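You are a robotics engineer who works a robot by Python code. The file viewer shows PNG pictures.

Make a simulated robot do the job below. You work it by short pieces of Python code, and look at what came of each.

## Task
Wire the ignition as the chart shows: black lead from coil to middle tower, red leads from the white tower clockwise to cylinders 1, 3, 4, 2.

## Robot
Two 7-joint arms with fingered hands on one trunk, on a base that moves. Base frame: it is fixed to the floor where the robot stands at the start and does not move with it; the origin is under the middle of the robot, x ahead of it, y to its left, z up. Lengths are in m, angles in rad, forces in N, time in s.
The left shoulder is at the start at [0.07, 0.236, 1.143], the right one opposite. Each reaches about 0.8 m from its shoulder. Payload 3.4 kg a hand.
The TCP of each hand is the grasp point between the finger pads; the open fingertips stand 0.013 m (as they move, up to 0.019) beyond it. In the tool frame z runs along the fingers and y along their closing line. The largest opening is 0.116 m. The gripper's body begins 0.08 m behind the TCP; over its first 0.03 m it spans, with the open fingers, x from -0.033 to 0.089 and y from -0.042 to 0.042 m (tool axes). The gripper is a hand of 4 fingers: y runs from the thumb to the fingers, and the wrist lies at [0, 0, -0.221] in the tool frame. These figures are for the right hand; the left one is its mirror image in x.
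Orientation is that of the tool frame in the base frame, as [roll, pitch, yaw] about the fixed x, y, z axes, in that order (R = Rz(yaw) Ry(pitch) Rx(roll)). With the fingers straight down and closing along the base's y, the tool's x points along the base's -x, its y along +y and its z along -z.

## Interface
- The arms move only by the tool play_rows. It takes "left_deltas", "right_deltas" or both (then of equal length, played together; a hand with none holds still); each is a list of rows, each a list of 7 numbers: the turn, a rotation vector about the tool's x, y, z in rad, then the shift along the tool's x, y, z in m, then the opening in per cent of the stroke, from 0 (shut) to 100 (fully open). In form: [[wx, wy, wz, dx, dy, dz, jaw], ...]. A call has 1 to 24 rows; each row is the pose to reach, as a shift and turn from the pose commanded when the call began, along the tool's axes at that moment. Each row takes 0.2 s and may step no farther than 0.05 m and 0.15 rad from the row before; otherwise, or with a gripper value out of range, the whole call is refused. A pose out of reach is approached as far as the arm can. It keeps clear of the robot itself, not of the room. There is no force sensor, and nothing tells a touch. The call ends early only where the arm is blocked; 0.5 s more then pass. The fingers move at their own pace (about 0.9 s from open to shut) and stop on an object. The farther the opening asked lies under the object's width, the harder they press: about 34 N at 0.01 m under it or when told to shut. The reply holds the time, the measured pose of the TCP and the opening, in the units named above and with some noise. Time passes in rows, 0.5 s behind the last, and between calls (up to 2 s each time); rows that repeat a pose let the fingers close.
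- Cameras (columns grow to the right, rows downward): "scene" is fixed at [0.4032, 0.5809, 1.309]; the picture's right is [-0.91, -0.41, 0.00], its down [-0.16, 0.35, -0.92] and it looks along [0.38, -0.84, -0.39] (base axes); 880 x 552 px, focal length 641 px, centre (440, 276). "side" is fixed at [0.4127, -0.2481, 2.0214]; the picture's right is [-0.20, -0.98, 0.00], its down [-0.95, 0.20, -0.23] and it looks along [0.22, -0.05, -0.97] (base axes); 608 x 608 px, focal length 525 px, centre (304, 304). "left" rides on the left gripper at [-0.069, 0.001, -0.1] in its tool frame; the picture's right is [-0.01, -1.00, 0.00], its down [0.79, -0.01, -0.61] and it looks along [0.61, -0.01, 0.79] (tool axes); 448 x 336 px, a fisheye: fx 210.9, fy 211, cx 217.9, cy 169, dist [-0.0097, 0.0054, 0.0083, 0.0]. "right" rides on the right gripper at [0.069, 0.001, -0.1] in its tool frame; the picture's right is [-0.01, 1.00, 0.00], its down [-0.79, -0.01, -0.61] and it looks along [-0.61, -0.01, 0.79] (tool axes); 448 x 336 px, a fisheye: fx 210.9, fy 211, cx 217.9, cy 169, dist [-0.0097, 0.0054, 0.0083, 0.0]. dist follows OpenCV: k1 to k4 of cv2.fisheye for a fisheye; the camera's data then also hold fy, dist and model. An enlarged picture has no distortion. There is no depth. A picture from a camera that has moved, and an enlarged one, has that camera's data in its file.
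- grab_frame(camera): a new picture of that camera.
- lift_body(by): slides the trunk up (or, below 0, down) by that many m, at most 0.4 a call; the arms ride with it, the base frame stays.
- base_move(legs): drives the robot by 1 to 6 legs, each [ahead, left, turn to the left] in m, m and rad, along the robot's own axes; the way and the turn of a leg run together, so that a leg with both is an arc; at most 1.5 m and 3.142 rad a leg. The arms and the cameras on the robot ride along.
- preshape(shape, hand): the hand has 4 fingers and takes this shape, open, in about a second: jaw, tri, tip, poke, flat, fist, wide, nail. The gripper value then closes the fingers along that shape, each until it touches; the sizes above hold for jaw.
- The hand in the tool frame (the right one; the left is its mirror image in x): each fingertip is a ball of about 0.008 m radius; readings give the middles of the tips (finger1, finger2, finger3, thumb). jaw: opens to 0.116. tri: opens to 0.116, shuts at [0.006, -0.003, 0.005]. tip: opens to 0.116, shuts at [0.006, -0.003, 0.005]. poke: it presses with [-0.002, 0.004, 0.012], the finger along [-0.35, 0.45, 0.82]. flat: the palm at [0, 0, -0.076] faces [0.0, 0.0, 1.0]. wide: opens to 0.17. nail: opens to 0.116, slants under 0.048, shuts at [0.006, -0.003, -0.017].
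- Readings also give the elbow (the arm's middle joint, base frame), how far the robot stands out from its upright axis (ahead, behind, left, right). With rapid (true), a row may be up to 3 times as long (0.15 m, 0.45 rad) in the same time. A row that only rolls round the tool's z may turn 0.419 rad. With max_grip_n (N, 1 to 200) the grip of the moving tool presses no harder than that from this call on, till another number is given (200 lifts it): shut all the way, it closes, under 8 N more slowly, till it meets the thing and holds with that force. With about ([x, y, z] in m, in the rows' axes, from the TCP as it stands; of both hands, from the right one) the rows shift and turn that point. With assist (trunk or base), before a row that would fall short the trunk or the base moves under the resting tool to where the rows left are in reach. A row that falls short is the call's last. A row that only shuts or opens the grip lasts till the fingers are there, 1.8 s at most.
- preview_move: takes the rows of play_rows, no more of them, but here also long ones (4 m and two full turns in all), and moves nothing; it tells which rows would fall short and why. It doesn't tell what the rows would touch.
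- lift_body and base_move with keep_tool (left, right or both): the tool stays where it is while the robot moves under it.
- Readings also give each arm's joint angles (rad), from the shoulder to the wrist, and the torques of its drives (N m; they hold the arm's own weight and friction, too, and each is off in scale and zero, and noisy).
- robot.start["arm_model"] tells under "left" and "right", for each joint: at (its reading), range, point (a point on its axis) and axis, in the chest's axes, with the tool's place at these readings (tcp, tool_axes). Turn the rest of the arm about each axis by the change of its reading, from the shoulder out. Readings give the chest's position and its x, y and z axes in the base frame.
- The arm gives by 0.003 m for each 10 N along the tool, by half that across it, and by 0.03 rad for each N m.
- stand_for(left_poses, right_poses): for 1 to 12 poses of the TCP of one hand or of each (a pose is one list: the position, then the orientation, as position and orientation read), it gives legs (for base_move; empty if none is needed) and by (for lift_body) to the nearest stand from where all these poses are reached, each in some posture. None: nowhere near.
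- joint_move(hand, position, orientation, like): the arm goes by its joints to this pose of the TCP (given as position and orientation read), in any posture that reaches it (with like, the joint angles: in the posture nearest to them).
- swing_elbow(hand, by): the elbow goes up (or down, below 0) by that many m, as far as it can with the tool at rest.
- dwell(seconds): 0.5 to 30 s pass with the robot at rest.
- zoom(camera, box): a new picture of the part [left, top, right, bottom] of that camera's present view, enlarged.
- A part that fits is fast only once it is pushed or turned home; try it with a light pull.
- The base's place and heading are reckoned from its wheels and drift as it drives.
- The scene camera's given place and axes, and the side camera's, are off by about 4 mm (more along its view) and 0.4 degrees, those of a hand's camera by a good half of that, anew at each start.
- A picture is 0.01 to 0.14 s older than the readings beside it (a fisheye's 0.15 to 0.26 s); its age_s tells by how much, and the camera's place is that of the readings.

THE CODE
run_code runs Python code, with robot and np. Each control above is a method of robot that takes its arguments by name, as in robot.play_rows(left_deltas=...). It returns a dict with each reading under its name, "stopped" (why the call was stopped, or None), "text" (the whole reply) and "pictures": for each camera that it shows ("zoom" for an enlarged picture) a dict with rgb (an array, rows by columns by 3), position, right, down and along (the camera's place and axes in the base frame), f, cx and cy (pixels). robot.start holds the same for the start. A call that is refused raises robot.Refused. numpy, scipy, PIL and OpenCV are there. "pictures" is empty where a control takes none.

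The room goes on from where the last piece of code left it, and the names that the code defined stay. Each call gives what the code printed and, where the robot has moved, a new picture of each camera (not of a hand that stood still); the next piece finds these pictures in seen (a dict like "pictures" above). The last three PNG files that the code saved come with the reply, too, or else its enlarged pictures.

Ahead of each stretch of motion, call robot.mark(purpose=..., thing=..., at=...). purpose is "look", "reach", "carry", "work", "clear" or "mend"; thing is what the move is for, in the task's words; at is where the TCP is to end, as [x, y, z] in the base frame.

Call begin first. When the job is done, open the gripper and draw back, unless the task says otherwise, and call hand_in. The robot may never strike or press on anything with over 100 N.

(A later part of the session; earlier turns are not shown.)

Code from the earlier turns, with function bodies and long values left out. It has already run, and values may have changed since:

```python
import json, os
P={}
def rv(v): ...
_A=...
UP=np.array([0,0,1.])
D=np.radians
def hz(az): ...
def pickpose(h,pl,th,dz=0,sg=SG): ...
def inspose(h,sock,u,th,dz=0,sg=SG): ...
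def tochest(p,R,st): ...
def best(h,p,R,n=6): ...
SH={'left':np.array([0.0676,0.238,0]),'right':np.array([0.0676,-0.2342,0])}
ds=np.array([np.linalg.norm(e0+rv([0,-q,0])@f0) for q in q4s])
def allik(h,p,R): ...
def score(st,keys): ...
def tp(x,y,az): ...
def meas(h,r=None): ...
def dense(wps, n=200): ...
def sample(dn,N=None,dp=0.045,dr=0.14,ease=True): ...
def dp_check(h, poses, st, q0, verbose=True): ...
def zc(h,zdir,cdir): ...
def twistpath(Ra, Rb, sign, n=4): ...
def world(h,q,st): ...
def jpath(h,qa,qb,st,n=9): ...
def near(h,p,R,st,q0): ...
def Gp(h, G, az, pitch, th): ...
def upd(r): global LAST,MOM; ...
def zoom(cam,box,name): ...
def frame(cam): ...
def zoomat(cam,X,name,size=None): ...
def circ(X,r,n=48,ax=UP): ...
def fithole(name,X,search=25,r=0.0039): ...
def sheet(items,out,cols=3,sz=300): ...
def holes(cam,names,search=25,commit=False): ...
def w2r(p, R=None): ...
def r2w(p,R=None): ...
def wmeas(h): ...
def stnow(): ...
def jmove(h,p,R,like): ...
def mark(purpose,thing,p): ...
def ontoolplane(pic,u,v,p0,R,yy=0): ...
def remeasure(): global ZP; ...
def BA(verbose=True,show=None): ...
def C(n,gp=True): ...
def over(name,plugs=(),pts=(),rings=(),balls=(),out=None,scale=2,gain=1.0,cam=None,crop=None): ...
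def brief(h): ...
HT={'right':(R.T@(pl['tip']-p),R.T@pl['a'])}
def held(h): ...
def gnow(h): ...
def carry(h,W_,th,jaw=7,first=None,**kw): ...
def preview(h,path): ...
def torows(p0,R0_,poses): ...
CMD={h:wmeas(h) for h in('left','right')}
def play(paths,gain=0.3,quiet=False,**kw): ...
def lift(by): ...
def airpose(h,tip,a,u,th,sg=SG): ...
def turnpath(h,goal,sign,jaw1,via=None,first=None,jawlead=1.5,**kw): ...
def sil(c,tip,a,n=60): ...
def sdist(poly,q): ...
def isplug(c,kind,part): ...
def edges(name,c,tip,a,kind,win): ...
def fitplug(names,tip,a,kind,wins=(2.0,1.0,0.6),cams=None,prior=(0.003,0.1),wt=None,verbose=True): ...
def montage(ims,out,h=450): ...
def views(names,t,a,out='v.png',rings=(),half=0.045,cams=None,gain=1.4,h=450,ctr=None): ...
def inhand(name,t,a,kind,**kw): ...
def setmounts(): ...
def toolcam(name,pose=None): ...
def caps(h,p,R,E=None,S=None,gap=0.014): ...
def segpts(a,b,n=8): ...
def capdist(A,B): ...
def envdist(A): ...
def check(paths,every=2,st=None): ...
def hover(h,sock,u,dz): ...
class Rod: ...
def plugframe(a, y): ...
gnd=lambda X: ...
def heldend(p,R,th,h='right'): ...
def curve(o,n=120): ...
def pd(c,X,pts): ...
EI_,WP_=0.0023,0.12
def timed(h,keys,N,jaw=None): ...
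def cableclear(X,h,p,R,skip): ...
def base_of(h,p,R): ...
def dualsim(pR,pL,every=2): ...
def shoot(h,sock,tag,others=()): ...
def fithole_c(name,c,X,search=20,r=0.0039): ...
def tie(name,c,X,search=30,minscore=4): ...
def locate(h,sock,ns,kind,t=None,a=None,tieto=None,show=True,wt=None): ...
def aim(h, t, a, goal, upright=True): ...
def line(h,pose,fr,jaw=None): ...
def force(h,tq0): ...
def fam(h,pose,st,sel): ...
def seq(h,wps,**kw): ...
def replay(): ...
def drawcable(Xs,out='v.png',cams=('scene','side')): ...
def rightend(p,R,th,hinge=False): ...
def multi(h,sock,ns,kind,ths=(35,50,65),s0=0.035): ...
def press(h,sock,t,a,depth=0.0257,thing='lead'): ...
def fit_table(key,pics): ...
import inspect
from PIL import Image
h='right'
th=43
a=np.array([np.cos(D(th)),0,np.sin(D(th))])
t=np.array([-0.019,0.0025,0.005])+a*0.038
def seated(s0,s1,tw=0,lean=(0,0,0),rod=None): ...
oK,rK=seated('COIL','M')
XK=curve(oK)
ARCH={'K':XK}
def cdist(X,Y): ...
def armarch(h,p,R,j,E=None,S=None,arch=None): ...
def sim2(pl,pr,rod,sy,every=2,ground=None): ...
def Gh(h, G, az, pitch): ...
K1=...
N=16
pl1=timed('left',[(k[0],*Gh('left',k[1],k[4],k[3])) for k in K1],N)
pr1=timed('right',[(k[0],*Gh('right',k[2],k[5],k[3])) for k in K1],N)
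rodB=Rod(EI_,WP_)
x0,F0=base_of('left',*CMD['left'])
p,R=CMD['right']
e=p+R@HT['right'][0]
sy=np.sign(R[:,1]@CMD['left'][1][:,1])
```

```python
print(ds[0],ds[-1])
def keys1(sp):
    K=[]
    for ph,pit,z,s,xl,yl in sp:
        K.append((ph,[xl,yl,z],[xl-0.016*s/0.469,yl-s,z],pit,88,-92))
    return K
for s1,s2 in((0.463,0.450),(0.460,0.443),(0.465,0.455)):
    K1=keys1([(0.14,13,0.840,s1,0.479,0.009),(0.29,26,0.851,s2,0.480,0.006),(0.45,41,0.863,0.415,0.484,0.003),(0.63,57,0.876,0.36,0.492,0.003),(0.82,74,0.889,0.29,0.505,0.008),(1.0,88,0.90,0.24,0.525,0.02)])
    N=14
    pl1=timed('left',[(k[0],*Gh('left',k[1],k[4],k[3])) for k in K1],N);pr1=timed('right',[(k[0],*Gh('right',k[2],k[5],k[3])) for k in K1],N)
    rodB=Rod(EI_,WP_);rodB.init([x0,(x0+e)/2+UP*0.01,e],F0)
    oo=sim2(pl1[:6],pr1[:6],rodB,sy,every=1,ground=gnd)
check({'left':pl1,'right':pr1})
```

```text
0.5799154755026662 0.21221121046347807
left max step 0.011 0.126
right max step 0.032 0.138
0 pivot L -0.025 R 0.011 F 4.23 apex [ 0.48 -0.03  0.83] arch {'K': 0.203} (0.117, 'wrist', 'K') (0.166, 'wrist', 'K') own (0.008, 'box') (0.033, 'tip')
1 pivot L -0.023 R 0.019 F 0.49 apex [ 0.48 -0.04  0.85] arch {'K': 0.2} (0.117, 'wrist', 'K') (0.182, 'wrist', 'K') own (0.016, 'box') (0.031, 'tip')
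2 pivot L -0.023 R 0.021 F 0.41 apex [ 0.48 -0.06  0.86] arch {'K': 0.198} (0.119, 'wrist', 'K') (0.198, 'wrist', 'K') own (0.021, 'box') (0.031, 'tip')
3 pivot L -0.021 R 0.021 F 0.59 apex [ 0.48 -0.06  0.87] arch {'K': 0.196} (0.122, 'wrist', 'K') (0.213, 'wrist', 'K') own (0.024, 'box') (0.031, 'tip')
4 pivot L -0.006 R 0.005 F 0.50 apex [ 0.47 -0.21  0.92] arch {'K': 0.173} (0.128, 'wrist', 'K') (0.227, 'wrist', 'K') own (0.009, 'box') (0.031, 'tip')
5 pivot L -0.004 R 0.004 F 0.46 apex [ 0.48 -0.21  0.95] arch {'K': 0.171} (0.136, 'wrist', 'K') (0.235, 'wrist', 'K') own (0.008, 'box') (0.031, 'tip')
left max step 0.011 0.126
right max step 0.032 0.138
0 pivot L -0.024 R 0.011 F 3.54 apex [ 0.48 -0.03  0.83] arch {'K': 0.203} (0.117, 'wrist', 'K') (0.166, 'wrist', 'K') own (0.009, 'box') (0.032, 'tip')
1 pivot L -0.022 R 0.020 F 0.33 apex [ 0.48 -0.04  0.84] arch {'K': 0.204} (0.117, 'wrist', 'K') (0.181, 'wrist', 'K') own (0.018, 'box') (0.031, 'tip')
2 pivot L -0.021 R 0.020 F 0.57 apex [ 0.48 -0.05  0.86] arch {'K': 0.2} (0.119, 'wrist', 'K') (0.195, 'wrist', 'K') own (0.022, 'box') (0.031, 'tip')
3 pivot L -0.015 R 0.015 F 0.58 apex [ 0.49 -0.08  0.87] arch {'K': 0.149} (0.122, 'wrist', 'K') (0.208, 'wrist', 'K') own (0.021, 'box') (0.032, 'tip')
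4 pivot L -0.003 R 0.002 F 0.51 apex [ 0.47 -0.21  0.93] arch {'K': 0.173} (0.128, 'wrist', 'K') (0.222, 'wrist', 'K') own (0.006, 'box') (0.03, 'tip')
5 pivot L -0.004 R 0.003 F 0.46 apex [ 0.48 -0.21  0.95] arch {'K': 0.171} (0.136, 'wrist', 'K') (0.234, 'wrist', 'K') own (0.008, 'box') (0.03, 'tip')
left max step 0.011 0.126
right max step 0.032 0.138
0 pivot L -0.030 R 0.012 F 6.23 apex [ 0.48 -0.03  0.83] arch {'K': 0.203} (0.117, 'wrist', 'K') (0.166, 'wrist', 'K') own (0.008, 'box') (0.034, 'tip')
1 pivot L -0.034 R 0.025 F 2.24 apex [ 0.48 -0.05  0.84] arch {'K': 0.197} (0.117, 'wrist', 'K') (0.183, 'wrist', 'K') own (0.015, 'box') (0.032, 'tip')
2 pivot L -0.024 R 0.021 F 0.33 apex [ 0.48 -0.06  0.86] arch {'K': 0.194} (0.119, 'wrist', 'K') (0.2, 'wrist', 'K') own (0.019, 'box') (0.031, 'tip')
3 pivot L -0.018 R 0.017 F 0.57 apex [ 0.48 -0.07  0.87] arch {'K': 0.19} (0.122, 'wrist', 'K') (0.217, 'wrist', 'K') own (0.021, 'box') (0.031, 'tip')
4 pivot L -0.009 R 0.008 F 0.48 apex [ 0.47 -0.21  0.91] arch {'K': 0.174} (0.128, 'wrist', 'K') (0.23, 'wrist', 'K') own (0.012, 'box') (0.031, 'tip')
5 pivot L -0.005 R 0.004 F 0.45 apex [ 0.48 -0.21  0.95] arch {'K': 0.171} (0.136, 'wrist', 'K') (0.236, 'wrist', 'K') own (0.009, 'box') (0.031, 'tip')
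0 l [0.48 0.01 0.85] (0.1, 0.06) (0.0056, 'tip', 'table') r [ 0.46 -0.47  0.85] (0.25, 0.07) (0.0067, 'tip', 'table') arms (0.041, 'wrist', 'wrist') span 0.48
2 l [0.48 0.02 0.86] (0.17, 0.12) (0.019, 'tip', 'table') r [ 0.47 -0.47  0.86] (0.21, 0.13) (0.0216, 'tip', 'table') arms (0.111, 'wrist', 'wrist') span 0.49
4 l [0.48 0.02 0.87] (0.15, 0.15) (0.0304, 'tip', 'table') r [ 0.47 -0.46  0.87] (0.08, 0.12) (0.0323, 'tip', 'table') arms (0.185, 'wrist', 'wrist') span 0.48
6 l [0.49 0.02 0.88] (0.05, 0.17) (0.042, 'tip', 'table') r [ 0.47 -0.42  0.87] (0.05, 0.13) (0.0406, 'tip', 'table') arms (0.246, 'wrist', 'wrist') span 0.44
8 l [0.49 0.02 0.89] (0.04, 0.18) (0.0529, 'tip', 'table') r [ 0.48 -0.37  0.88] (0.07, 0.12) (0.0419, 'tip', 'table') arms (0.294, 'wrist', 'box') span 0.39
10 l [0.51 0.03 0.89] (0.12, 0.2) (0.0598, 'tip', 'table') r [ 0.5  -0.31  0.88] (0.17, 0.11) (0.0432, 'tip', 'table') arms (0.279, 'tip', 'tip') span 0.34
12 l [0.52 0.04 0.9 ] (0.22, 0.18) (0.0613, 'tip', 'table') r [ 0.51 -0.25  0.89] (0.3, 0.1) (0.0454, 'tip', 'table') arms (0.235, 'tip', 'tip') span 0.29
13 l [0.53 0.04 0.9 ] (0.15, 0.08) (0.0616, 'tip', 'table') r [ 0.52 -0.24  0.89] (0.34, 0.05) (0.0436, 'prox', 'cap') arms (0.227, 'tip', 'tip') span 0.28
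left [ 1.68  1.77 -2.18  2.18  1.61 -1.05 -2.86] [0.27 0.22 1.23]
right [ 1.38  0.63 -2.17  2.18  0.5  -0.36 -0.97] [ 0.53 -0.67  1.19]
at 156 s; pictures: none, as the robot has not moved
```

```python
K1=keys1([(0.14,13,0.840,0.460,0.480,0.009),(0.29,26,0.850,0.443,0.485,0.006),(0.45,41,0.861,0.413,0.494,0.004),(0.63,57,0.873,0.36,0.504,0.006),(0.82,74,0.886,0.29,0.514,0.012),(1.0,88,0.90,0.245,0.525,0.022)])
N=14
pl1=timed('left',[(k[0],*Gh('left',k[1],k[4],k[3])) for k in K1],N);pr1=timed('right',[(k[0],*Gh('right',k[2],k[5],k[3])) for k in K1],N)
check({'left':pl1,'right':pr1},every=3)
st=stnow()
for zc in(1.30,1.35,1.40):
    s=(st[0],st[1],st[2],zc)
    print('chest',zc)
    for u in(60,80,100,120): print(' L C1',u,[fam('left',hover('left','C1',u,dz),s,lambda Q:(Q[:,2]<0)&(Q[:,5]<0)) for dz in(0.03,-0.026)],envdist(caps('left',*hover('left','C1',u,-0.016))))
    for u in(195,205,215,225): print(' R W',u,[fam('right',hover('right','W',u,dz),s,lambda Q:(Q[:,2]<0)) for dz in(0.03,-0.026)],envdist(caps('right',*hover('right','W',u,-0.016))),envdist(caps('right',*hover('right','W',u,-0.016),gap=0.02)),armarch('right',*hover('right','W',u,-0.016),0))
```

```text
left max step 0.008 0.126
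right max step 0.032 0.138
0 l [0.48 0.01 0.85] (0.1, 0.06) (0.0057, 'tip', 'table') r [ 0.46 -0.47  0.85] (0.25, 0.07) (0.0068, 'tip', 'table') arms (0.04, 'wrist', 'wrist') span 0.48
3 l [0.49 0.02 0.87] (0.2, 0.13) (0.0237, 'tip', 'table') r [ 0.47 -0.46  0.86] (0.17, 0.12) (0.0259, 'tip', 'table') arms (0.137, 'wrist', 'wrist') span 0.47
6 l [0.5  0.02 0.88] (0.09, 0.16) (0.0396, 'tip', 'table') r [ 0.49 -0.42  0.87] (0.08, 0.13) (0.0382, 'tip', 'table') arms (0.246, 'wrist', 'wrist') span 0.44
9 l [0.51 0.03 0.89] (0.11, 1.72) (0.0549, 'tip', 'table') r [ 0.5  -0.33  0.88] (0.16, 0.11) (0.0392, 'tip', 'table') arms (0.293, 'box', 'tip') span 0.36
12 l [0.52 0.04 0.9 ] (0.17, 0.26) (0.0605, 'tip', 'table') r [ 0.52 -0.25  0.89] (0.31, 0.11) (0.0446, 'tip', 'table') arms (0.239, 'tip', 'tip') span 0.29
13 l [0.53 0.04 0.9 ] (0.05, 0.12) (0.0616, 'tip', 'table') r [ 0.52 -0.24  0.89] (0.33, 0.07) (0.0454, 'prox', 'cap') arms (0.232, 'tip', 'tip') span 0.29
left [-0.08  1.88 -0.62  2.18  1.91 -0.69 -2.95] [0.33 0.21 1.32]
right [ 1.38  0.64 -2.17  2.18  0.5  -0.35 -0.97] [ 0.53 -0.67  1.19]
chest 1.3
 L C1 60 [None, None] (0.0058, 'tip', 'cover')
 L C1 80 [(0.11, [1.7, 0.4, -2.4, 0.6, 2.7, -1.3, 2.9]), (0.18, [1.5, 0.3, -2.3, 0.4, 2.7, -1.3, 2.8])] (0.0058, 'tip', 'cover')
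 L C1 100 [(0.29, [1.2, 0.7, -1.1, 1.0, 1.6, -1.4, -2.7]), (0.21, [1.1, 0.6, -1.1, 0.9, 1.5, -1.3, -2.8])] (0.0058, 'tip', 'cover')
 L C1 120 [(0.77, [1.2, 0.8, -1.3, 1.3, 1.6, -1.2, -2.2]), (0.71, [1.1, 0.8, -1.3, 1.2, 1.5, -1.1, -2.3])] (0.0058, 'tip', 'cover')
 R W 195 [(0.39, [0.4, -0.0, -1.3, 1.9, -0.4, -1.6, -0.6]), (0.47, [0.5, 0.1, -1.5, 1.8, -0.3, -1.5, -0.3])] (0.0046, 'tip', 'cap') (0.0044, 'tip', 'plugM') (0.013, 'tip', 'K')
 R W 205 [(0.49, [1.2, 0.1, -1.9, 2.0, 0.3, -1.5, 0.1]), (0.59, [0.6, 0.2, -1.6, 1.9, -0.1, -1.4, -0.3])] (0.0043, 'tip', 'plugM') (0.0001, 'tip', 'T2') (0.01, 'tip', 'K')
 R W 215 [(0.43, [1.6, 0.1, -2.1, 2.1, 0.4, -1.2, 0.3]), (0.55, [1.2, 0.2, -2.0, 2.0, 0.2, -1.2, 0.0])] (-0.0006, 'tip', 'T2') (-0.0081, 'tip', 'T2') (0.006, 'tip', 'K')
 R W 225 [(0.41, [1.6, 0.2, -2.1, 2.1, 0.3, -1.0, 0.2]), (0.53, [1.3, 0.3, -2.0, 2.0, 0.2, -1.0, -0.1])] (-0.0061, 'tip', 'T2') (-0.0111, 'tip', 'T2') (0.001, 'tip', 'K')
chest 1.35
 L C1 60 [None, None] (0.0058, 'tip', 'cover')
 L C1 80 [(0.17, [1.5, 0.3, -2.3, 0.4, 2.7, -1.3, 2.8]), None] (0.0058, 'tip', 'cover')
 L C1 100 [(0.22, [1.1, 0.6, -1.1, 0.9, 1.5, -1.3, -2.8]), (0.1, [1.1, 0.5, -1.2, 0.7, 1.5, -1.2, -2.9])] (0.0058, 'tip', 'cover')
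 L C1 120 [(0.72, [1.1, 0.8, -1.3, 1.2, 1.5, -1.1, -2.3]), (0.63, [1.0, 0.7, -1.3, 1.1, 1.5, -1.0, -2.4])] (0.0058, 'tip', 'cover')
 R W 195 [(0.47, [0.5, 0.1, -1.5, 1.8, -0.3, -1.5, -0.3]), (0.48, [0.5, 0.1, -1.6, 1.7, -0.3, -1.4, -0.2])] (0.0046, 'tip', 'cap') (0.0044, 'tip', 'plugM') (0.013, 'tip', 'K')
 R W 205 [(0.59, [0.7, 0.2, -1.6, 1.9, -0.1, -1.4, -0.3]), (0.59, [0.5, 0.2, -1.6, 1.8, -0.2, -1.3, -0.3])] (0.0043, 'tip', 'plugM') (0.0001, 'tip', 'T2') (0.01, 'tip', 'K')
 R W 215 [(0.54, [1.2, 0.2, -2.0, 2.0, 0.2, -1.2, 0.0]), (0.68, [0.6, 0.3, -1.5, 1.8, -0.2, -1.1, -0.5])] (-0.0006, 'tip', 'T2') (-0.0081, 'tip', 'T2') (0.006, 'tip', 'K')
 R W 225 [(0.51, [1.3, 0.3, -2.0, 2.0, 0.2, -1.0, -0.1]), (0.67, [1.0, 0.3, -1.9, 1.8, 0.0, -0.9, -0.2])] (-0.0061, 'tip', 'T2') (-0.0111, 'tip', 'T2') (0.001, 'tip', 'K')
chest 1.4
 L C1 60 [None, None] (0.0058, 'tip', 'cover')
 L C1 80 [None, None] (0.0058, 'tip', 'cover')
 L C1 100 [(0.11, [1.1, 0.5, -1.1, 0.8, 1.5, -1.2, -2.9]), None] (0.0058, 'tip', 'cover')
 L C1 120 [(0.64, [1.0, 0.7, -1.3, 1.1, 1.5, -1.0, -2.4]), (0.51, [1.0, 0.6, -1.3, 0.9, 1.6, -0.9, -2.5])] (0.0058, 'tip', 'cover')
 R W 195 [(0.48, [0.5, 0.1, -1.6, 1.7, -0.3, -1.4, -0.2]), (0.45, [0.4, 0.1, -1.5, 1.5, -0.4, -1.3, -0.2])] (0.0046, 'tip', 'cap') (0.0044, 'tip', 'plugM') (0.013, 'tip', 'K')
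 R W 205 [(0.59, [0.6, 0.2, -1.6, 1.8, -0.2, -1.3, -0.3]), (0.56, [0.5, 0.2, -1.6, 1.6, -0.3, -1.1, -0.2])] (0.0043, 'tip', 'plugM') (0.0001, 'tip', 'T2') (0.01, 'tip', 'K')
 R W 215 [(0.67, [0.7, 0.3, -1.7, 1.8, -0.1, -1.1, -0.3]), (0.65, [0.5, 0.3, -1.6, 1.7, -0.2, -1.0, -0.4])] (-0.0006, 'tip', 'T2') (-0.0081, 'tip', 'T2') (0.006, 'tip', 'K')
 R W 225 [(0.65, [1.0, 0.3, -1.9, 1.9, 0.0, -1.0, -0.2]), (0.73, [0.6, 0.3, -1.6, 1.7, -0.1, -0.8, -0.5])] (-0.0061, 'tip', 'T2') (-0.0111, 'tip', 'T2') (0.001, 'tip', 'K')
at 156 s; pictures: none, as the robot has not moved
```

```python
K1=[list(k) for k in K1]
for k,(al,ar) in zip(K1,[(88,-92),(88,-92),(89,-92),(93,-95),(99,-100),(104,-106)]): k[4],k[5]=al,ar
N=15
pl1=timed('left',[(k[0],*Gh('left',k[1],k[4],k[3])) for k in K1],N);pr1=timed('right',[(k[0],*Gh('right',k[2],k[5],k[3])) for k in K1],N)
check({'left':pl1,'right':pr1},every=2)
rodB=Rod(EI_,WP_);rodB.init([x0,(x0+e)/2+UP*0.01,e],F0)
oo=sim2(pl1,pr1,rodB,sy,every=2,ground=gnd)
print(robot.preview_move(left_deltas=torows(*CMD['left'],pl1),right_deltas=torows(*CMD['right'],pr1))['text'])
```

```text
left max step 0.007 0.118
right max step 0.031 0.128
0 l [0.48 0.01 0.85] (0.09, 0.05) (0.0054, 'tip', 'table') r [ 0.46 -0.47  0.85] (0.25, 0.07) (0.0064, 'tip', 'table') arms (0.039, 'wrist', 'wrist') span 0.48
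2 l [0.48 0.02 0.86] (0.17, 0.11) (0.0177, 'tip', 'table') r [ 0.47 -0.46  0.86] (0.24, 0.12) (0.0203, 'tip', 'table') arms (0.098, 'wrist', 'wrist') span 0.48
4 l [0.49 0.02 0.87] (0.2, 0.14) (0.0273, 'tip', 'table') r [ 0.47 -0.45  0.86] (0.13, 0.12) (0.0293, 'tip', 'table') arms (0.162, 'wrist', 'wrist') span 0.47
6 l [0.5  0.02 0.88] (0.1, 0.15) (0.0372, 'tip', 'table') r [ 0.48 -0.43  0.87] (0.09, 0.13) (0.0381, 'tip', 'table') arms (0.231, 'wrist', 'wrist') span 0.45
8 l [0.5  0.02 0.88] (0.08, 0.19) (0.0467, 'tip', 'table') r [ 0.49 -0.38  0.87] (0.09, 0.11) (0.0386, 'tip', 'table') arms (0.285, 'wrist', 'box') span 0.41
10 l [0.51 0.03 0.89] (0.11, 0.14) (0.0561, 'tip', 'table') r [ 0.5  -0.33  0.88] (0.13, 0.13) (0.0394, 'tip', 'table') arms (0.288, 'box', 'tip') span 0.36
12 l [0.52 0.04 0.89] (0.14, 0.13) (0.0585, 'tip', 'table') r [ 0.51 -0.27  0.88] (0.19, 0.15) (0.0422, 'tip', 'table') arms (0.25, 'tip', 'tip') span 0.31
14 l [0.52 0.04 0.9 ] (0.25, 0.07) (0.0616, 'tip', 'table') r [ 0.51 -0.24  0.89] (0.24, 0.08) (0.046, 'tip', 'table') arms (0.225, 'tip', 'tip') span 0.29
left [ 1.76  1.91 -2.27  2.26  1.49 -1.02 -2.59] [0.23 0.21 1.22]
right [ 1.06  0.73 -1.94  2.28  0.24 -0.66 -0.8 ] [ 0.49 -0.69  1.13]
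0 pivot L -0.024 R 0.011 F 3.87 apex [ 0.48 -0.03  0.83] arch {'K': 0.203} (0.117, 'wrist', 'K') (0.165, 'wrist', 'K') own (0.008, 'box') (0.033, 'tip')
2 pivot L -0.020 R 0.019 F 0.57 apex [ 0.48 -0.05  0.85] arch {'K': 0.201} (0.116, 'wrist', 'K') (0.191, 'wrist', 'K') own (0.022, 'box') (0.031, 'tip')
4 pivot L -0.003 R 0.002 F 0.53 apex [ 0.48 -0.21  0.92] arch {'K': 0.166} (0.12, 'wrist', 'K') (0.213, 'wrist', 'K') own (0.006, 'box') (0.03, 'tip')
6 pivot L -0.003 R 0.003 F 0.44 apex [ 0.49 -0.2   0.96] arch {'K': 0.155} (0.124, 'wrist', 'K') (0.23, 'wrist', 'K') own (0.008, 'box') (0.031, 'tip')
8 pivot L -0.002 R 0.002 F 0.41 apex [ 0.51 -0.18  1.  ] arch {'K': 0.141} (0.107, 'wrist', 'K') (0.203, 'prox', 'K') own (0.008, 'box') (0.031, 'tip')
10 pivot L -0.000 R 0.000 F 0.40 apex [ 0.52 -0.15  1.03] arch {'K': 0.131} (0.115, 'wrist', 'K') (0.161, 'prox', 'K') own (0.009, 'box') (0.031, 'tip')
12 pivot L -0.001 R 0.001 F 0.38 apex [ 0.52 -0.12  1.05] arch {'K': 0.128} (0.127, 'prox', 'K') (0.126, 'prox', 'K') own (0.011, 'box') (0.031, 'tip')
14 pivot L -0.004 R 0.003 F 0.37 apex [ 0.52 -0.1   1.07] arch {'K': 0.128} (0.127, 'prox', 'K') (0.107, 'prox', 'K') own (0.013, 'box') (0.03, 'tip')
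every row is in reach
left fingertips at the last pose, as now bent (base frame): [[0.515, 0.052, 0.889], [0.517, 0.016, 0.902], [0.541, 0.022, 0.902], [0.524, 0.055, 0.891]]
right fingertips at the last pose, as now bent (base frame): [[0.51, -0.257, 0.874], [0.508, -0.228, 0.901], [0.532, -0.236, 0.901], [0.517, -0.26, 0.875]]
at 156 s; pictures: scene, side
```

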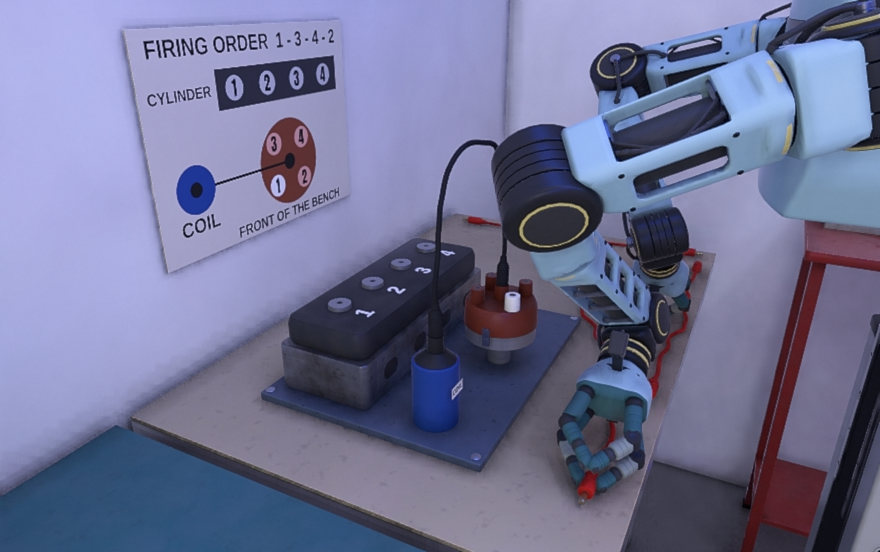

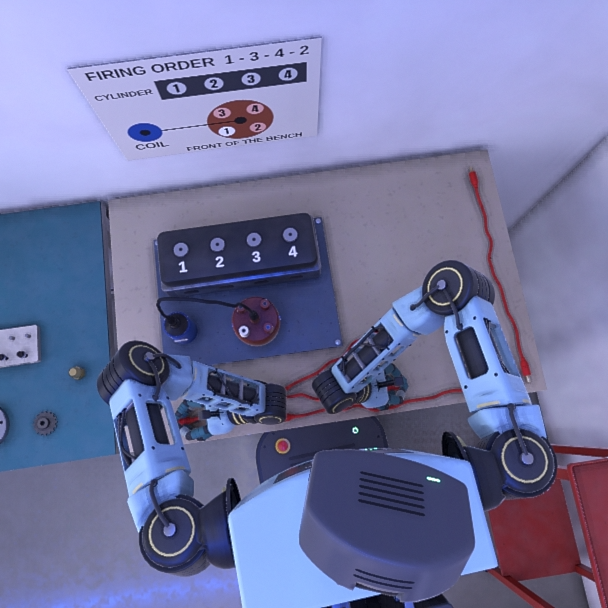

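```python
mark('carry','red lead for cylinder 1',pr1[-1][0])
r=play({'left':pl1,'right':pr1},gain=0)
def hold(h,tag,kind='red',wins=(2.5,1.2,0.6),prior=(0.002,0.08)):
    p,R=CMD[h];t,a=HT[h];n=h[0]+tag
    zoomat(h,p+R@(t-0.025*a),n,130);os.remove(n+'.png')
    t,a=inhand(n,t,a,kind,wins=wins,prior=prior);views([n],t,a,out=h+'_v.png',cams={n:toolcam(n)});return t,a
hl=hold('left','B2');hr=hold('right','B2')
```

```text
err [0.0008 0.0017 0.0011] [ 0.0004 -0.0014 -0.001 ]
left t 159.8 p [0.5216 0.0438 0.9   ] rpy [-3.14  -0.349 -1.328] gap 0.0047 q [ 1.609  1.876 -2.142  2.257  1.524 -0.965 -2.601] tq [3.29, -0.52, 4.85, 1.75, 0.23, -0.01, -0.15] chest z 1.2527
  tips [[-0.0189, 0.0053, 0.0036], [0.019, 0.012, 0.0043], [0.0193, -0.0131, 0.0045], [-0.0187, -0.0035, 0.0022]]
err [0.0005 0.0001 0.0011] [ 0.0018 -0.0008  0.0038]
right t 159.8 p [ 0.5141 -0.2433  0.8907] rpy [-3.124  0.81  -1.846] gap 0.005 q [ 1.005  0.735 -1.901  2.279  0.248 -0.672 -0.846] tq [8.74, 0.48, 5.96, 3.76, -0.19, 0.65, 0.04] chest z 1.2527
  tips [[0.0183, 0.0042, 0.0033], [-0.0186, 0.0144, 0.0034], [-0.0187, -0.0118, 0.0041], [0.0188, -0.0036, 0.0019]]
plug tip [0.0079 0.0014 0.0437] axis [-0.375   0.0082  0.927 ] n {'lB2': 95} med 0.08
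grip s 0.024 toward camera -0.0042 lateral 0.0011 theta 68.0
plug tip [0.0056 0.0033 0.0344] axis [0.7475 0.0083 0.6642] n {'rB2': 84} med 0.18
grip s 0.022 toward camera -0.0056 lateral 0.003 theta 41.6
at 160 s; pictures: scene, right, left, side, left_v.png, right_v.png
```

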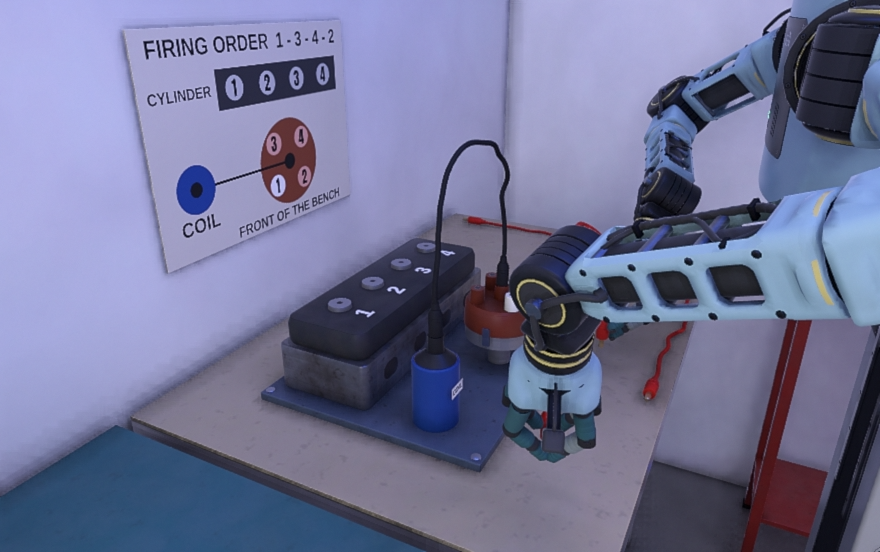

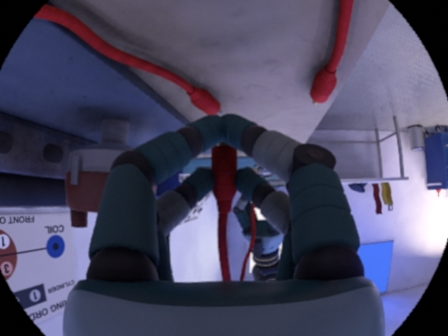

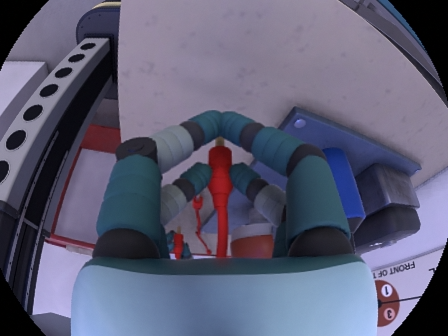

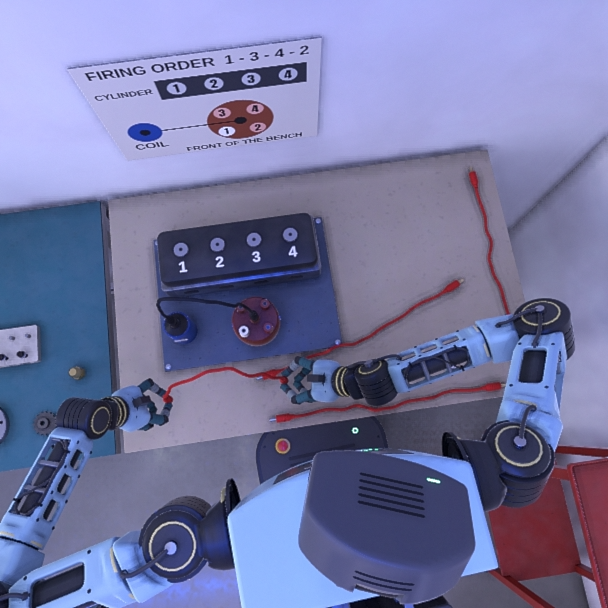

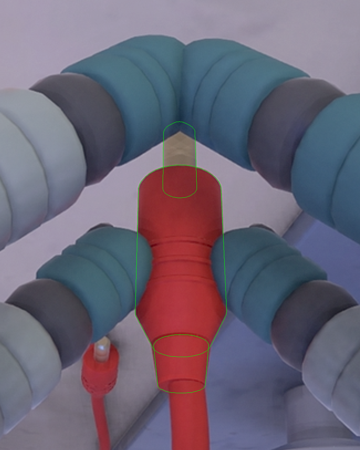

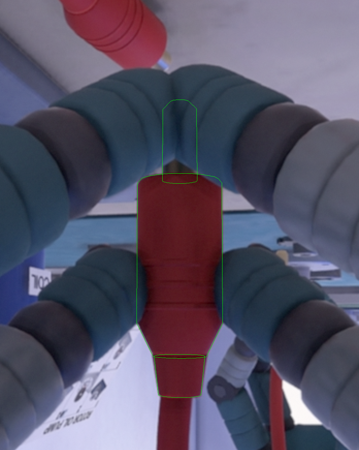

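```python
HT['left']=((hl[0]+np.array([0.0076,0.0011,0.0426]))/2,hl[1]);HT['right']=(np.array([0.0070,0.0022,0.0322]),hr[1])
import copy
CM0=copy.deepcopy(CMD);by=0.10
for h in CMD: CMD[h]=(CMD[h][0]+UP*by,CMD[h][1])
st=list(stnow());st[3]+=by
K3=[(0.25,[0.60,0.045,1.04],[0.535,-0.195,1.025],104,243),(0.5,[0.69,0.048,1.055],[0.57,-0.172,1.04],106,226),(0.75,[0.775,0.008,1.045],[0.607,-0.166,1.035],108,208)]
N=15
pl3=timed('left',[(k[0],*Gh('left',k[1],k[3],90)) for k in K3]+[(1,*hover('left','C1',110,0.034))],N)
pr3=timed('right',[(k[0],*Gh('right',k[2],k[4],90)) for k in K3]+[(1,*hover('right','W',196,0.028))],N)
check({'left':pl3,'right':pr3},st=st)
rb=copy.deepcopy(rodB);oo=sim2(pl3,pr3,rb,sy,every=2)
CMD.update(CM0)
```

```text
left max step 0.029 0.010
right max step 0.013 0.090
0 l [0.53 0.05 1.01] (0.29, 0.08) (0.1181, 'prox', 'plugCOIL') r [ 0.51 -0.24  0.99] (0.23, 0.06) (0.0934, 'tip', 'T2') arms (0.226, 'tip', 'tip') span 0.29
2 l [0.57 0.06 1.03] (0.33, 0.07) (0.1075, 'tip', 'plugCOIL') r [ 0.52 -0.22  1.01] (0.23, 0.09) (0.0941, 'tip', 'T2') arms (0.229, 'tip', 'tip') span 0.29
4 l [0.62 0.07 1.05] (0.33, 0.22) (0.0912, 'tip', 'plugCOIL') r [ 0.54 -0.2   1.02] (0.25, 0.1) (0.0898, 'tip', 'T2') arms (0.222, 'prox', 'tip') span 0.29
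6 l [0.67 0.07 1.05] (0.33, 0.22) (0.0855, 'tip', 'plugCOIL') r [ 0.55 -0.19  1.03] (0.3, 0.09) (0.0798, 'tip', 'plugM') arms (0.216, 'prox', 'tip') span 0.29
8 l [0.72 0.06 1.05] (0.34, 0.1) (0.0824, 'tip', 'plugCOIL') r [ 0.57 -0.18  1.03] (0.39, 0.07) (0.0642, 'tip', 'plugM') arms (0.209, 'prox', 'tip') span 0.29
10 l [0.77 0.03 1.04] (0.38, 0.09) (0.0891, 'tip', 'plugCOIL') r [ 0.59 -0.18  1.02] (0.5, 0.06) (0.0493, 'tip', 'plugM') arms (0.192, 'prox', 'tip') span 0.27
12 l [ 0.81 -0.01  1.03] (0.42, 0.09) (0.0746, 'tip', 'cover') r [ 0.6  -0.17  1.01] (0.48, 0.06) (0.0339, 'tip', 'plugM') arms (0.177, 'prox', 'tip') span 0.26
14 l [ 0.83 -0.04  1.01] (0.45, 0.04) (0.0556, 'tip', 'C1') r [ 0.61 -0.17  1.  ] (0.45, 0.03) (0.0209, 'tip', 'plugM') arms (0.167, 'prox', 'tip') span 0.25
left [ 1.29  0.75 -1.54  1.1   1.78 -1.09 -2.55] [0.51 0.11 1.29]
right [ 0.84  0.07 -1.72  1.82 -0.03 -1.56 -0.04] [ 0.5  -0.52  1.17]
0 pivot L -0.004 R 0.003 F 0.37 apex [ 0.53 -0.1   1.17] arch {'K': 0.127} (0.109, 'prox', 'K') (0.102, 'prox', 'K') own (0.017, 'box') (0.031, 'tip')
2 pivot L -0.007 R 0.005 F 0.36 apex [ 0.56 -0.08  1.19] arch {'K': 0.112} (0.094, 'prox', 'K') (0.091, 'prox', 'K') own (0.019, 'box') (0.031, 'tip')
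4 pivot L -0.006 R 0.005 F 0.36 apex [ 0.59 -0.07  1.2 ] arch {'K': 0.081} (0.074, 'tip', 'K') (0.079, 'prox', 'K') own (0.019, 'box') (0.031, 'tip')
6 pivot L -0.006 R 0.005 F 0.36 apex [ 0.62 -0.06  1.21] arch {'K': 0.066} (0.06, 'tip', 'K') (0.064, 'tip', 'K') own (0.019, 'box') (0.031, 'tip')
8 pivot L -0.005 R 0.006 F 0.36 apex [ 0.66 -0.06  1.21] arch {'K': 0.046} (0.051, 'prox', 'K') (0.047, 'tip', 'K') own (0.018, 'box') (0.031, 'tip')
10 pivot L -0.002 R 0.004 F 0.36 apex [ 0.69 -0.08  1.21] arch {'K': 0.025} (0.044, 'prox', 'K') (0.032, 'tip', 'K') own (0.015, 'box') (0.031, 'tip')
12 pivot L 0.000 R 0.003 F 0.37 apex [ 0.72 -0.1   1.2 ] arch {'K': 0.007} (0.065, 'prox', 'K') (0.02, 'tip', 'K') own (0.011, 'box') (0.031, 'tip')
14 pivot L 0.001 R 0.002 F 0.38 apex [ 0.73 -0.12  1.19] arch {'K': -0.005} (0.081, 'prox', 'K') (0.013, 'tip', 'K') own (0.009, 'box') (0.031, 'tip')
at 160 s; pictures: none, as the robot has not moved
```

```python
gW=hover('right','W',196,0.028);gC=hover('left','C1',111,0.032)
mark('carry','red lead for cylinder 1',gW[0])
r=lift(0.12)
K3=[(0.25,[0.60,0.045,1.045],[0.535,-0.195,1.032],105,243),(0.5,[0.69,0.048,1.055],[0.57,-0.172,1.04],107,226),(0.75,[0.775,0.008,1.045],[0.607,-0.166,1.035],109,208)]
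N=15
pl3=timed('left',[(k[0],*Gh('left',k[1],k[3],90)) for k in K3]+[(1,*gC)],N)
pr3=timed('right',[(k[0],*Gh('right',k[2],k[4],90)) for k in K3]+[(1,*gW)],N)
txt=robot.preview_move(left_deltas=torows(*CMD['left'],pl3),right_deltas=torows(*CMD['right'],pr3))['text'];print(txt)
if 'every row is in reach' in txt:
    r=play({'left':pl3,'right':pr3},gain=0)
```

```text
left err [-0.0006  0.0025 -0.0008]
right err [-0.0012  0.0008  0.0018]
left max step 0.030 0.012
right max step 0.012 0.090
every row is in reach
left fingertips at the last pose, as now bent (base frame): [[0.82, -0.032, 1.002], [0.826, -0.067, 1.016], [0.849, -0.058, 1.016], [0.828, -0.028, 1.004]]
right fingertips at the last pose, as now bent (base frame): [[0.604, -0.177, 0.987], [0.627, -0.16, 1.014], [0.633, -0.184, 1.015], [0.606, -0.185, 0.987]]
err [-0.0001  0.0021  0.004 ] [-0.004  -0.0052 -0.0043]
left t 165.3 p [ 0.8267 -0.0383  1.0148] rpy [-3.129 -0.39  -1.21 ] gap 0.0046 q [ 1.468  0.721 -1.943  1.096  2.065 -0.906 -2.611] tq [13.68, -0.44, 5.07, -1.08, 0.1, 0.11, 0.0] chest z 1.3752
  tips [[-0.0189, 0.0053, 0.0036], [0.019, 0.012, 0.0043], [0.0197, -0.0124, 0.0039], [-0.0187, -0.0035, 0.0022]]
err [ 0.0015 -0.      0.0024] [-0.0014  0.002   0.0045]
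right t 165.3 p [ 0.6137 -0.1727  1.0046] rpy [-3.128  0.842 -2.857] gap 0.005 q [ 0.604  0.089 -1.587  1.777 -0.223 -1.492 -0.199] tq [7.91, -4.51, 5.17, 3.94, -0.5, 0.19, 0.07] chest z 1.3752
  tips [[0.0183, 0.0042, 0.0033], [-0.0186, 0.0144, 0.0034], [-0.0187, -0.0118, 0.0041], [0.0188, -0.0036, 0.0019]]
at 165 s; pictures: scene, right, left, side
```

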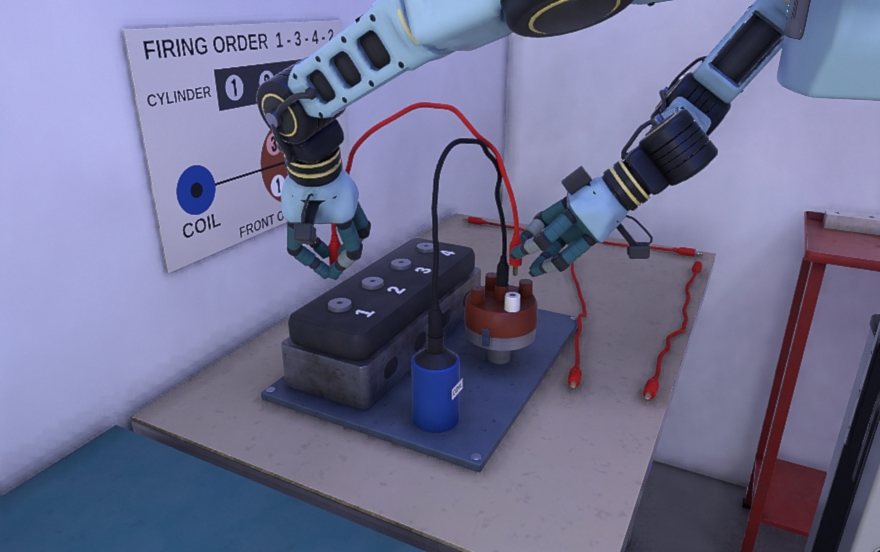

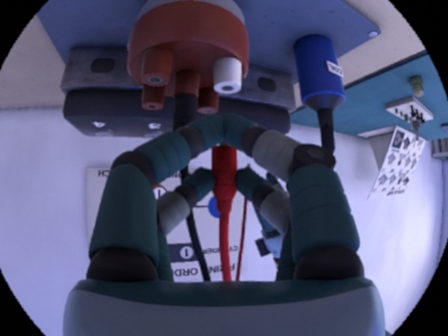

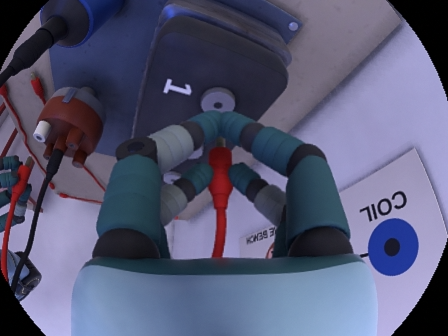

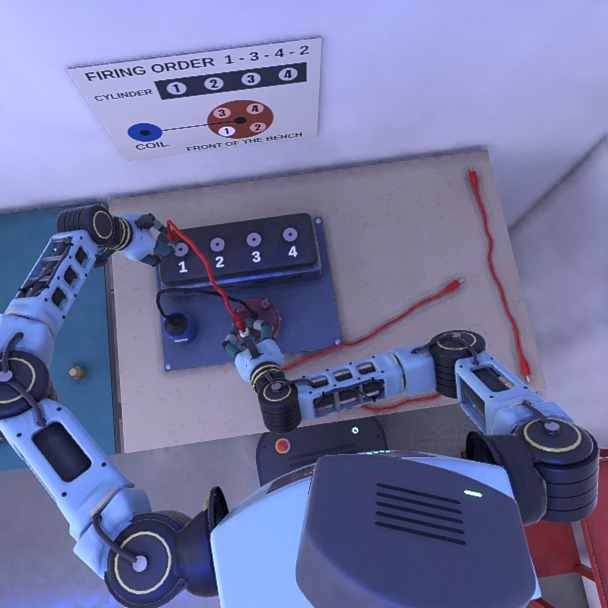

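```python
for h in CMD:
    p,R=wmeas(h);CMD[h]=(CMD[h][0]+0.6*(p-CMD[h][0]),CMD[h][1])
nsW=shoot('right','W','W0');tW,aW=locate('right','W',nsW,'red');os.replace('v.png','vW.png')
nsC=shoot('left','C1','C0');tC,aC=locate('left','C1',nsC,'red');os.replace('v.png','vC.png')
Image.open('vW.png').save('vW.png');Image.open('vC.png').save('vC.png')
```

```text
rW0 hole score 8.4 shift [-0.0003 -0.0033 -0.0027]
plug tip [ 0.6293 -0.1685  0.9744] axis [-0.0116 -0.0106 -0.9999] n {'cW0': 118, 'sW0': 62, 'rW0': 43} med 0.4
tip - hole (mm) [-1.  -2.9 26.9] tilt deg [-0.7 -0.6]
lC0 hole score 8.1 shift [ 0.0014 -0.0002  0.0006]
plug tip [ 0.8358 -0.0614  0.977 ] axis [-0.0021  0.0385 -0.9993] n {'cC0': 31, 'sC0': 49, 'lC0': 61} med 0.41
tip - hole (mm) [ 1.4  1.2 35.3] tilt deg [-0.1  2.2]
at 165 s; pictures: vW.png, vC.png
```

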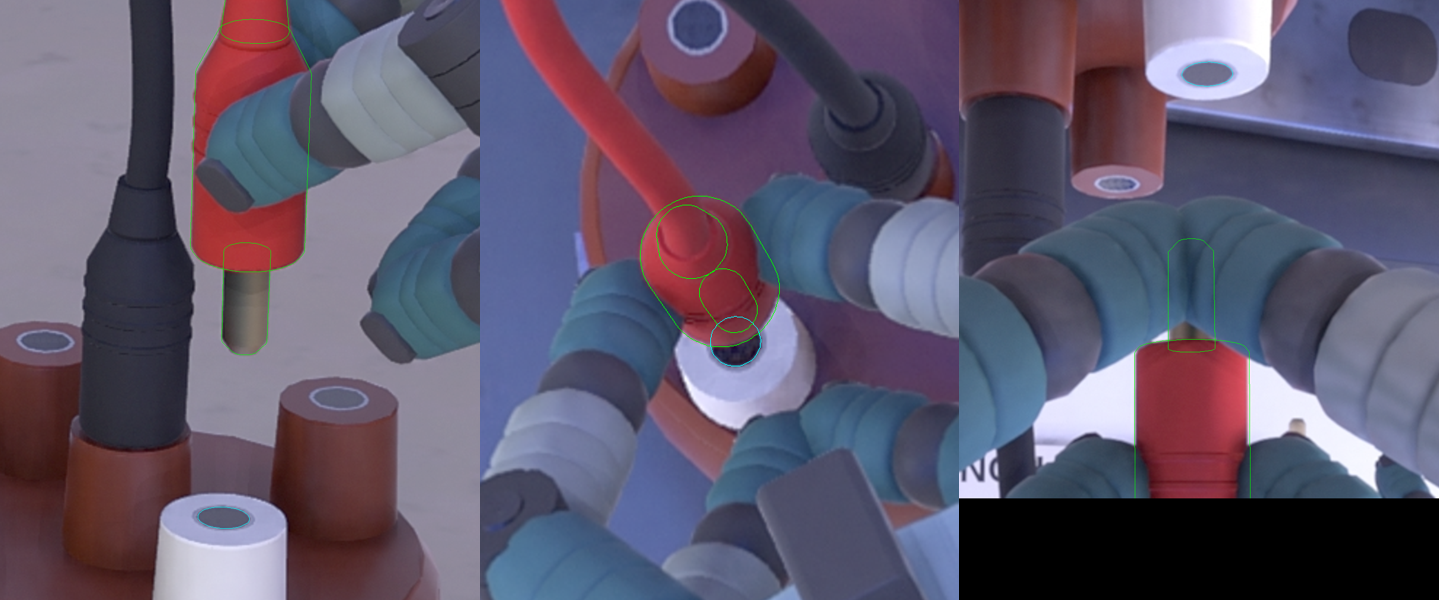

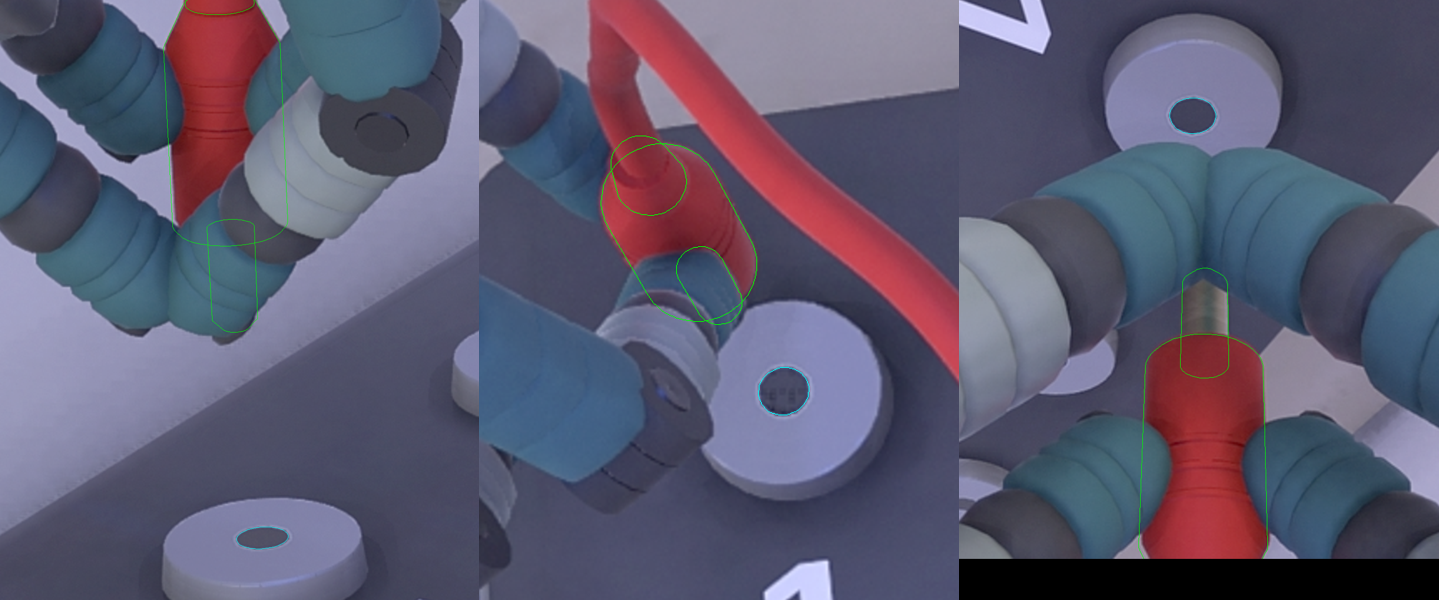

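```python
gW=aim('right',tW,aW,P['W']+UP*0.003);gC=aim('left',tC,aC,P['C1']+UP*0.003)
mark('carry','red lead for cylinder 1',gW[0])
fr=[.3,.7,1,1];r=play({'right':line('right',gW,fr),'left':line('left',gC,fr)},gain=0,quiet=True)
def shoot2(sock,tag,hs=()):
    X=P[sock]+UP*0.02;ns=[]
    for cam in ('scene','side')+tuple(hs):
        n=f'{cam[0] if cam!="scene" else "c"}{tag}';zoomat(cam,X,n,130 if cam in CMD else None);os.remove(n+'.png');ns.append(n)
    return ns
nsW=shoot2('W','W1');tW,aW=locate('right','W',nsW,'red');Image.open('v.png').save('vW.png')
nsC=shoot2('C1','C1_',('left',));tC,aC=locate('left','C1',nsC,'red');Image.open('v.png').save('vC.png');os.remove('v.png')
```

```text
err [-0.0023 -0.0006 -0.0005] [-0.0012 -0.      0.002 ]
err [ 0.0008  0.0002 -0.0002] [-0.0002 -0.0047 -0.0009]
plug tip [ 0.6293 -0.1658  0.9491] axis [ 0.005   0.0002 -1.    ] n {'cW1': 108, 'sW1': 59} med 0.39
tip - hole (mm) [-1.1 -0.2  1.6] tilt deg [0.3 0. ]
lC1_ hole not found 2.6
plug tip [ 0.833  -0.0635  0.9458] axis [-0.0417 -0.0201 -0.9989] n {'cC1_': 25, 'sC1_': 40, 'lC1_': 60} med 0.78
tip - hole (mm) [-1.3 -1.   4.1] tilt deg [-2.4 -1.2]
at 167 s; pictures: scene, right, left, side, vW.png, vC.png
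```

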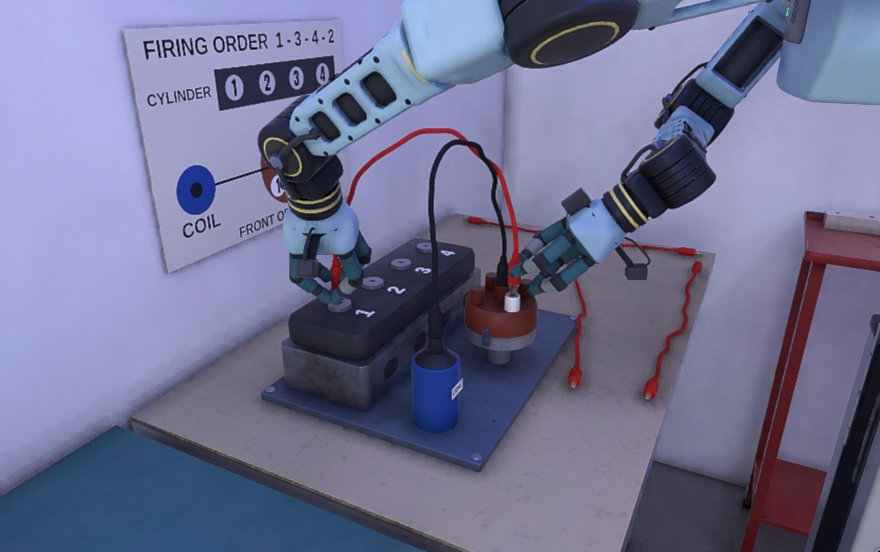

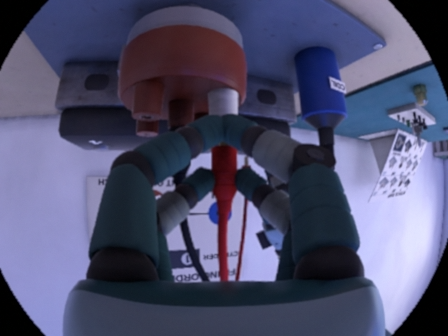

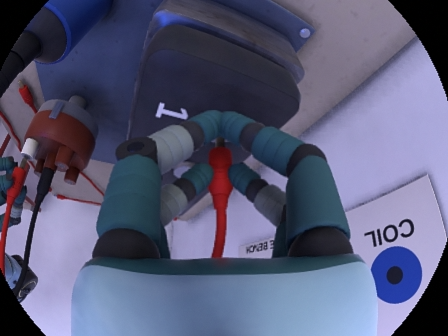

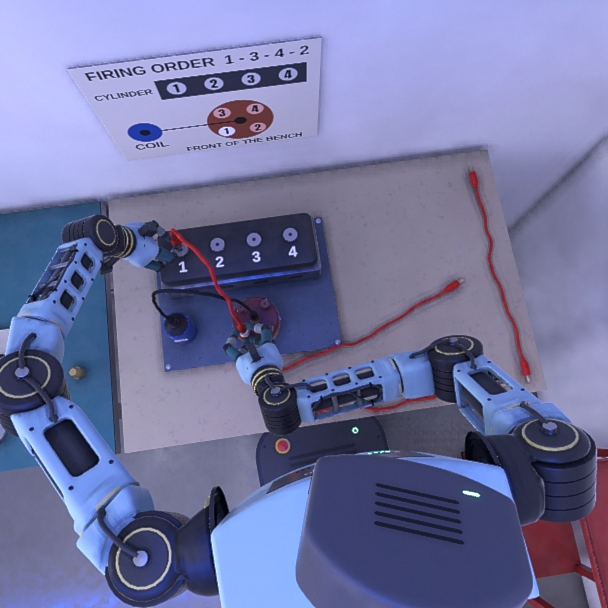

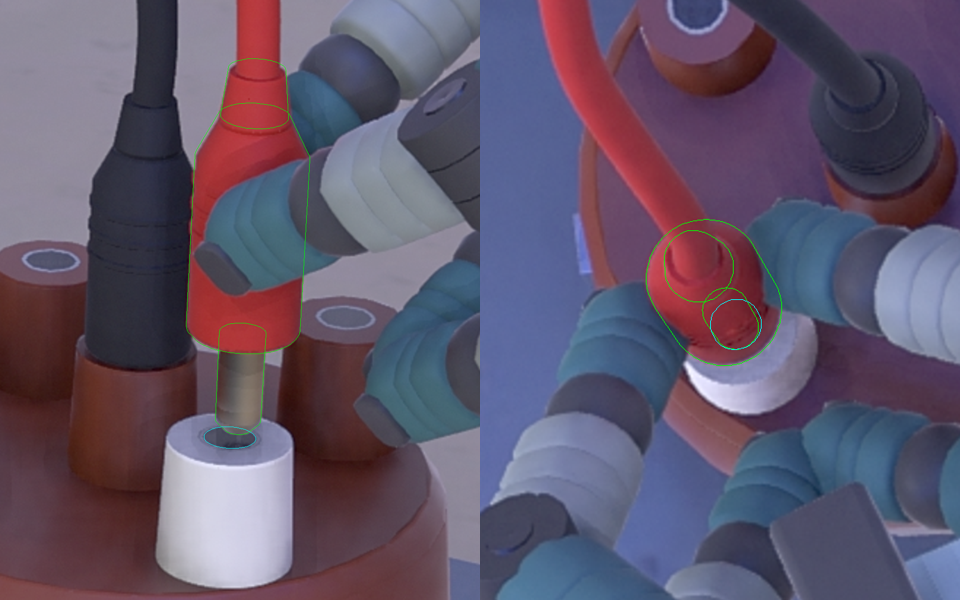

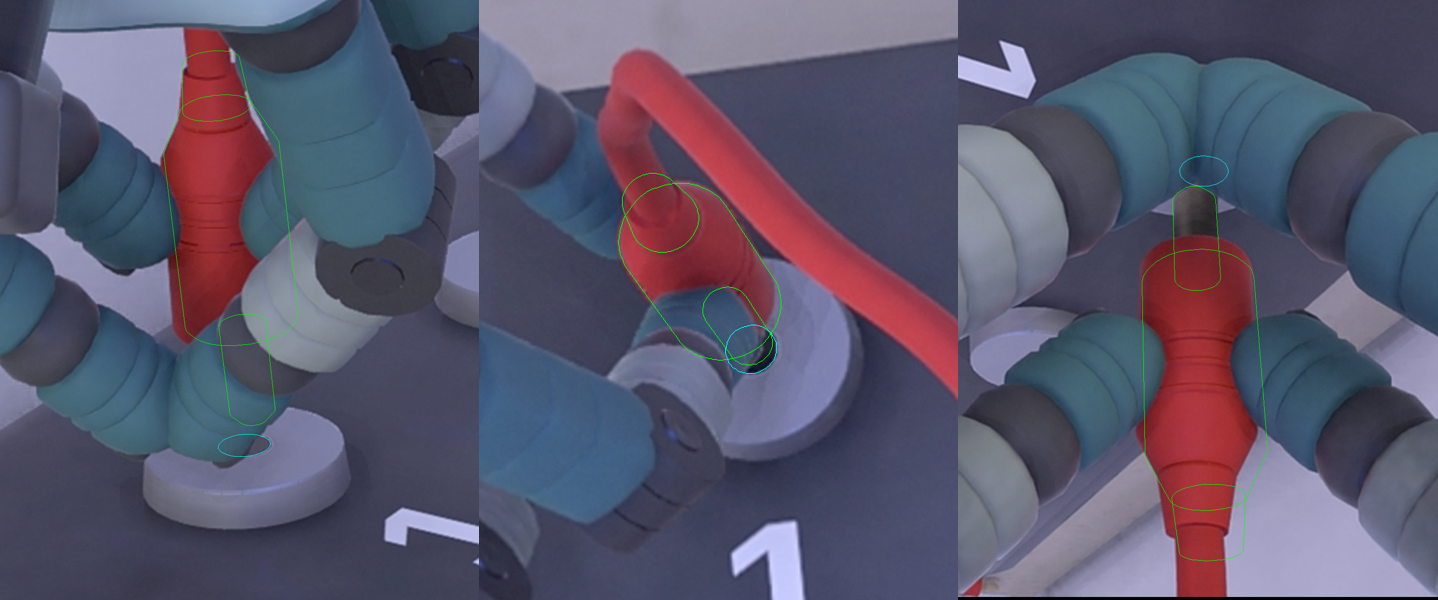

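```python
tC,aC=locate('left','C1',nsC[:2],'red')
```

```text
plug tip [ 0.8351 -0.0623  0.9442] axis [-0.0101  0.0026 -0.9999] n {'cC1_': 47, 'sC1_': 45} med 0.46
tip - hole (mm) [0.7 0.2 2.5] tilt deg [-0.6  0.2]
at 167 s; pictures: v.png
```

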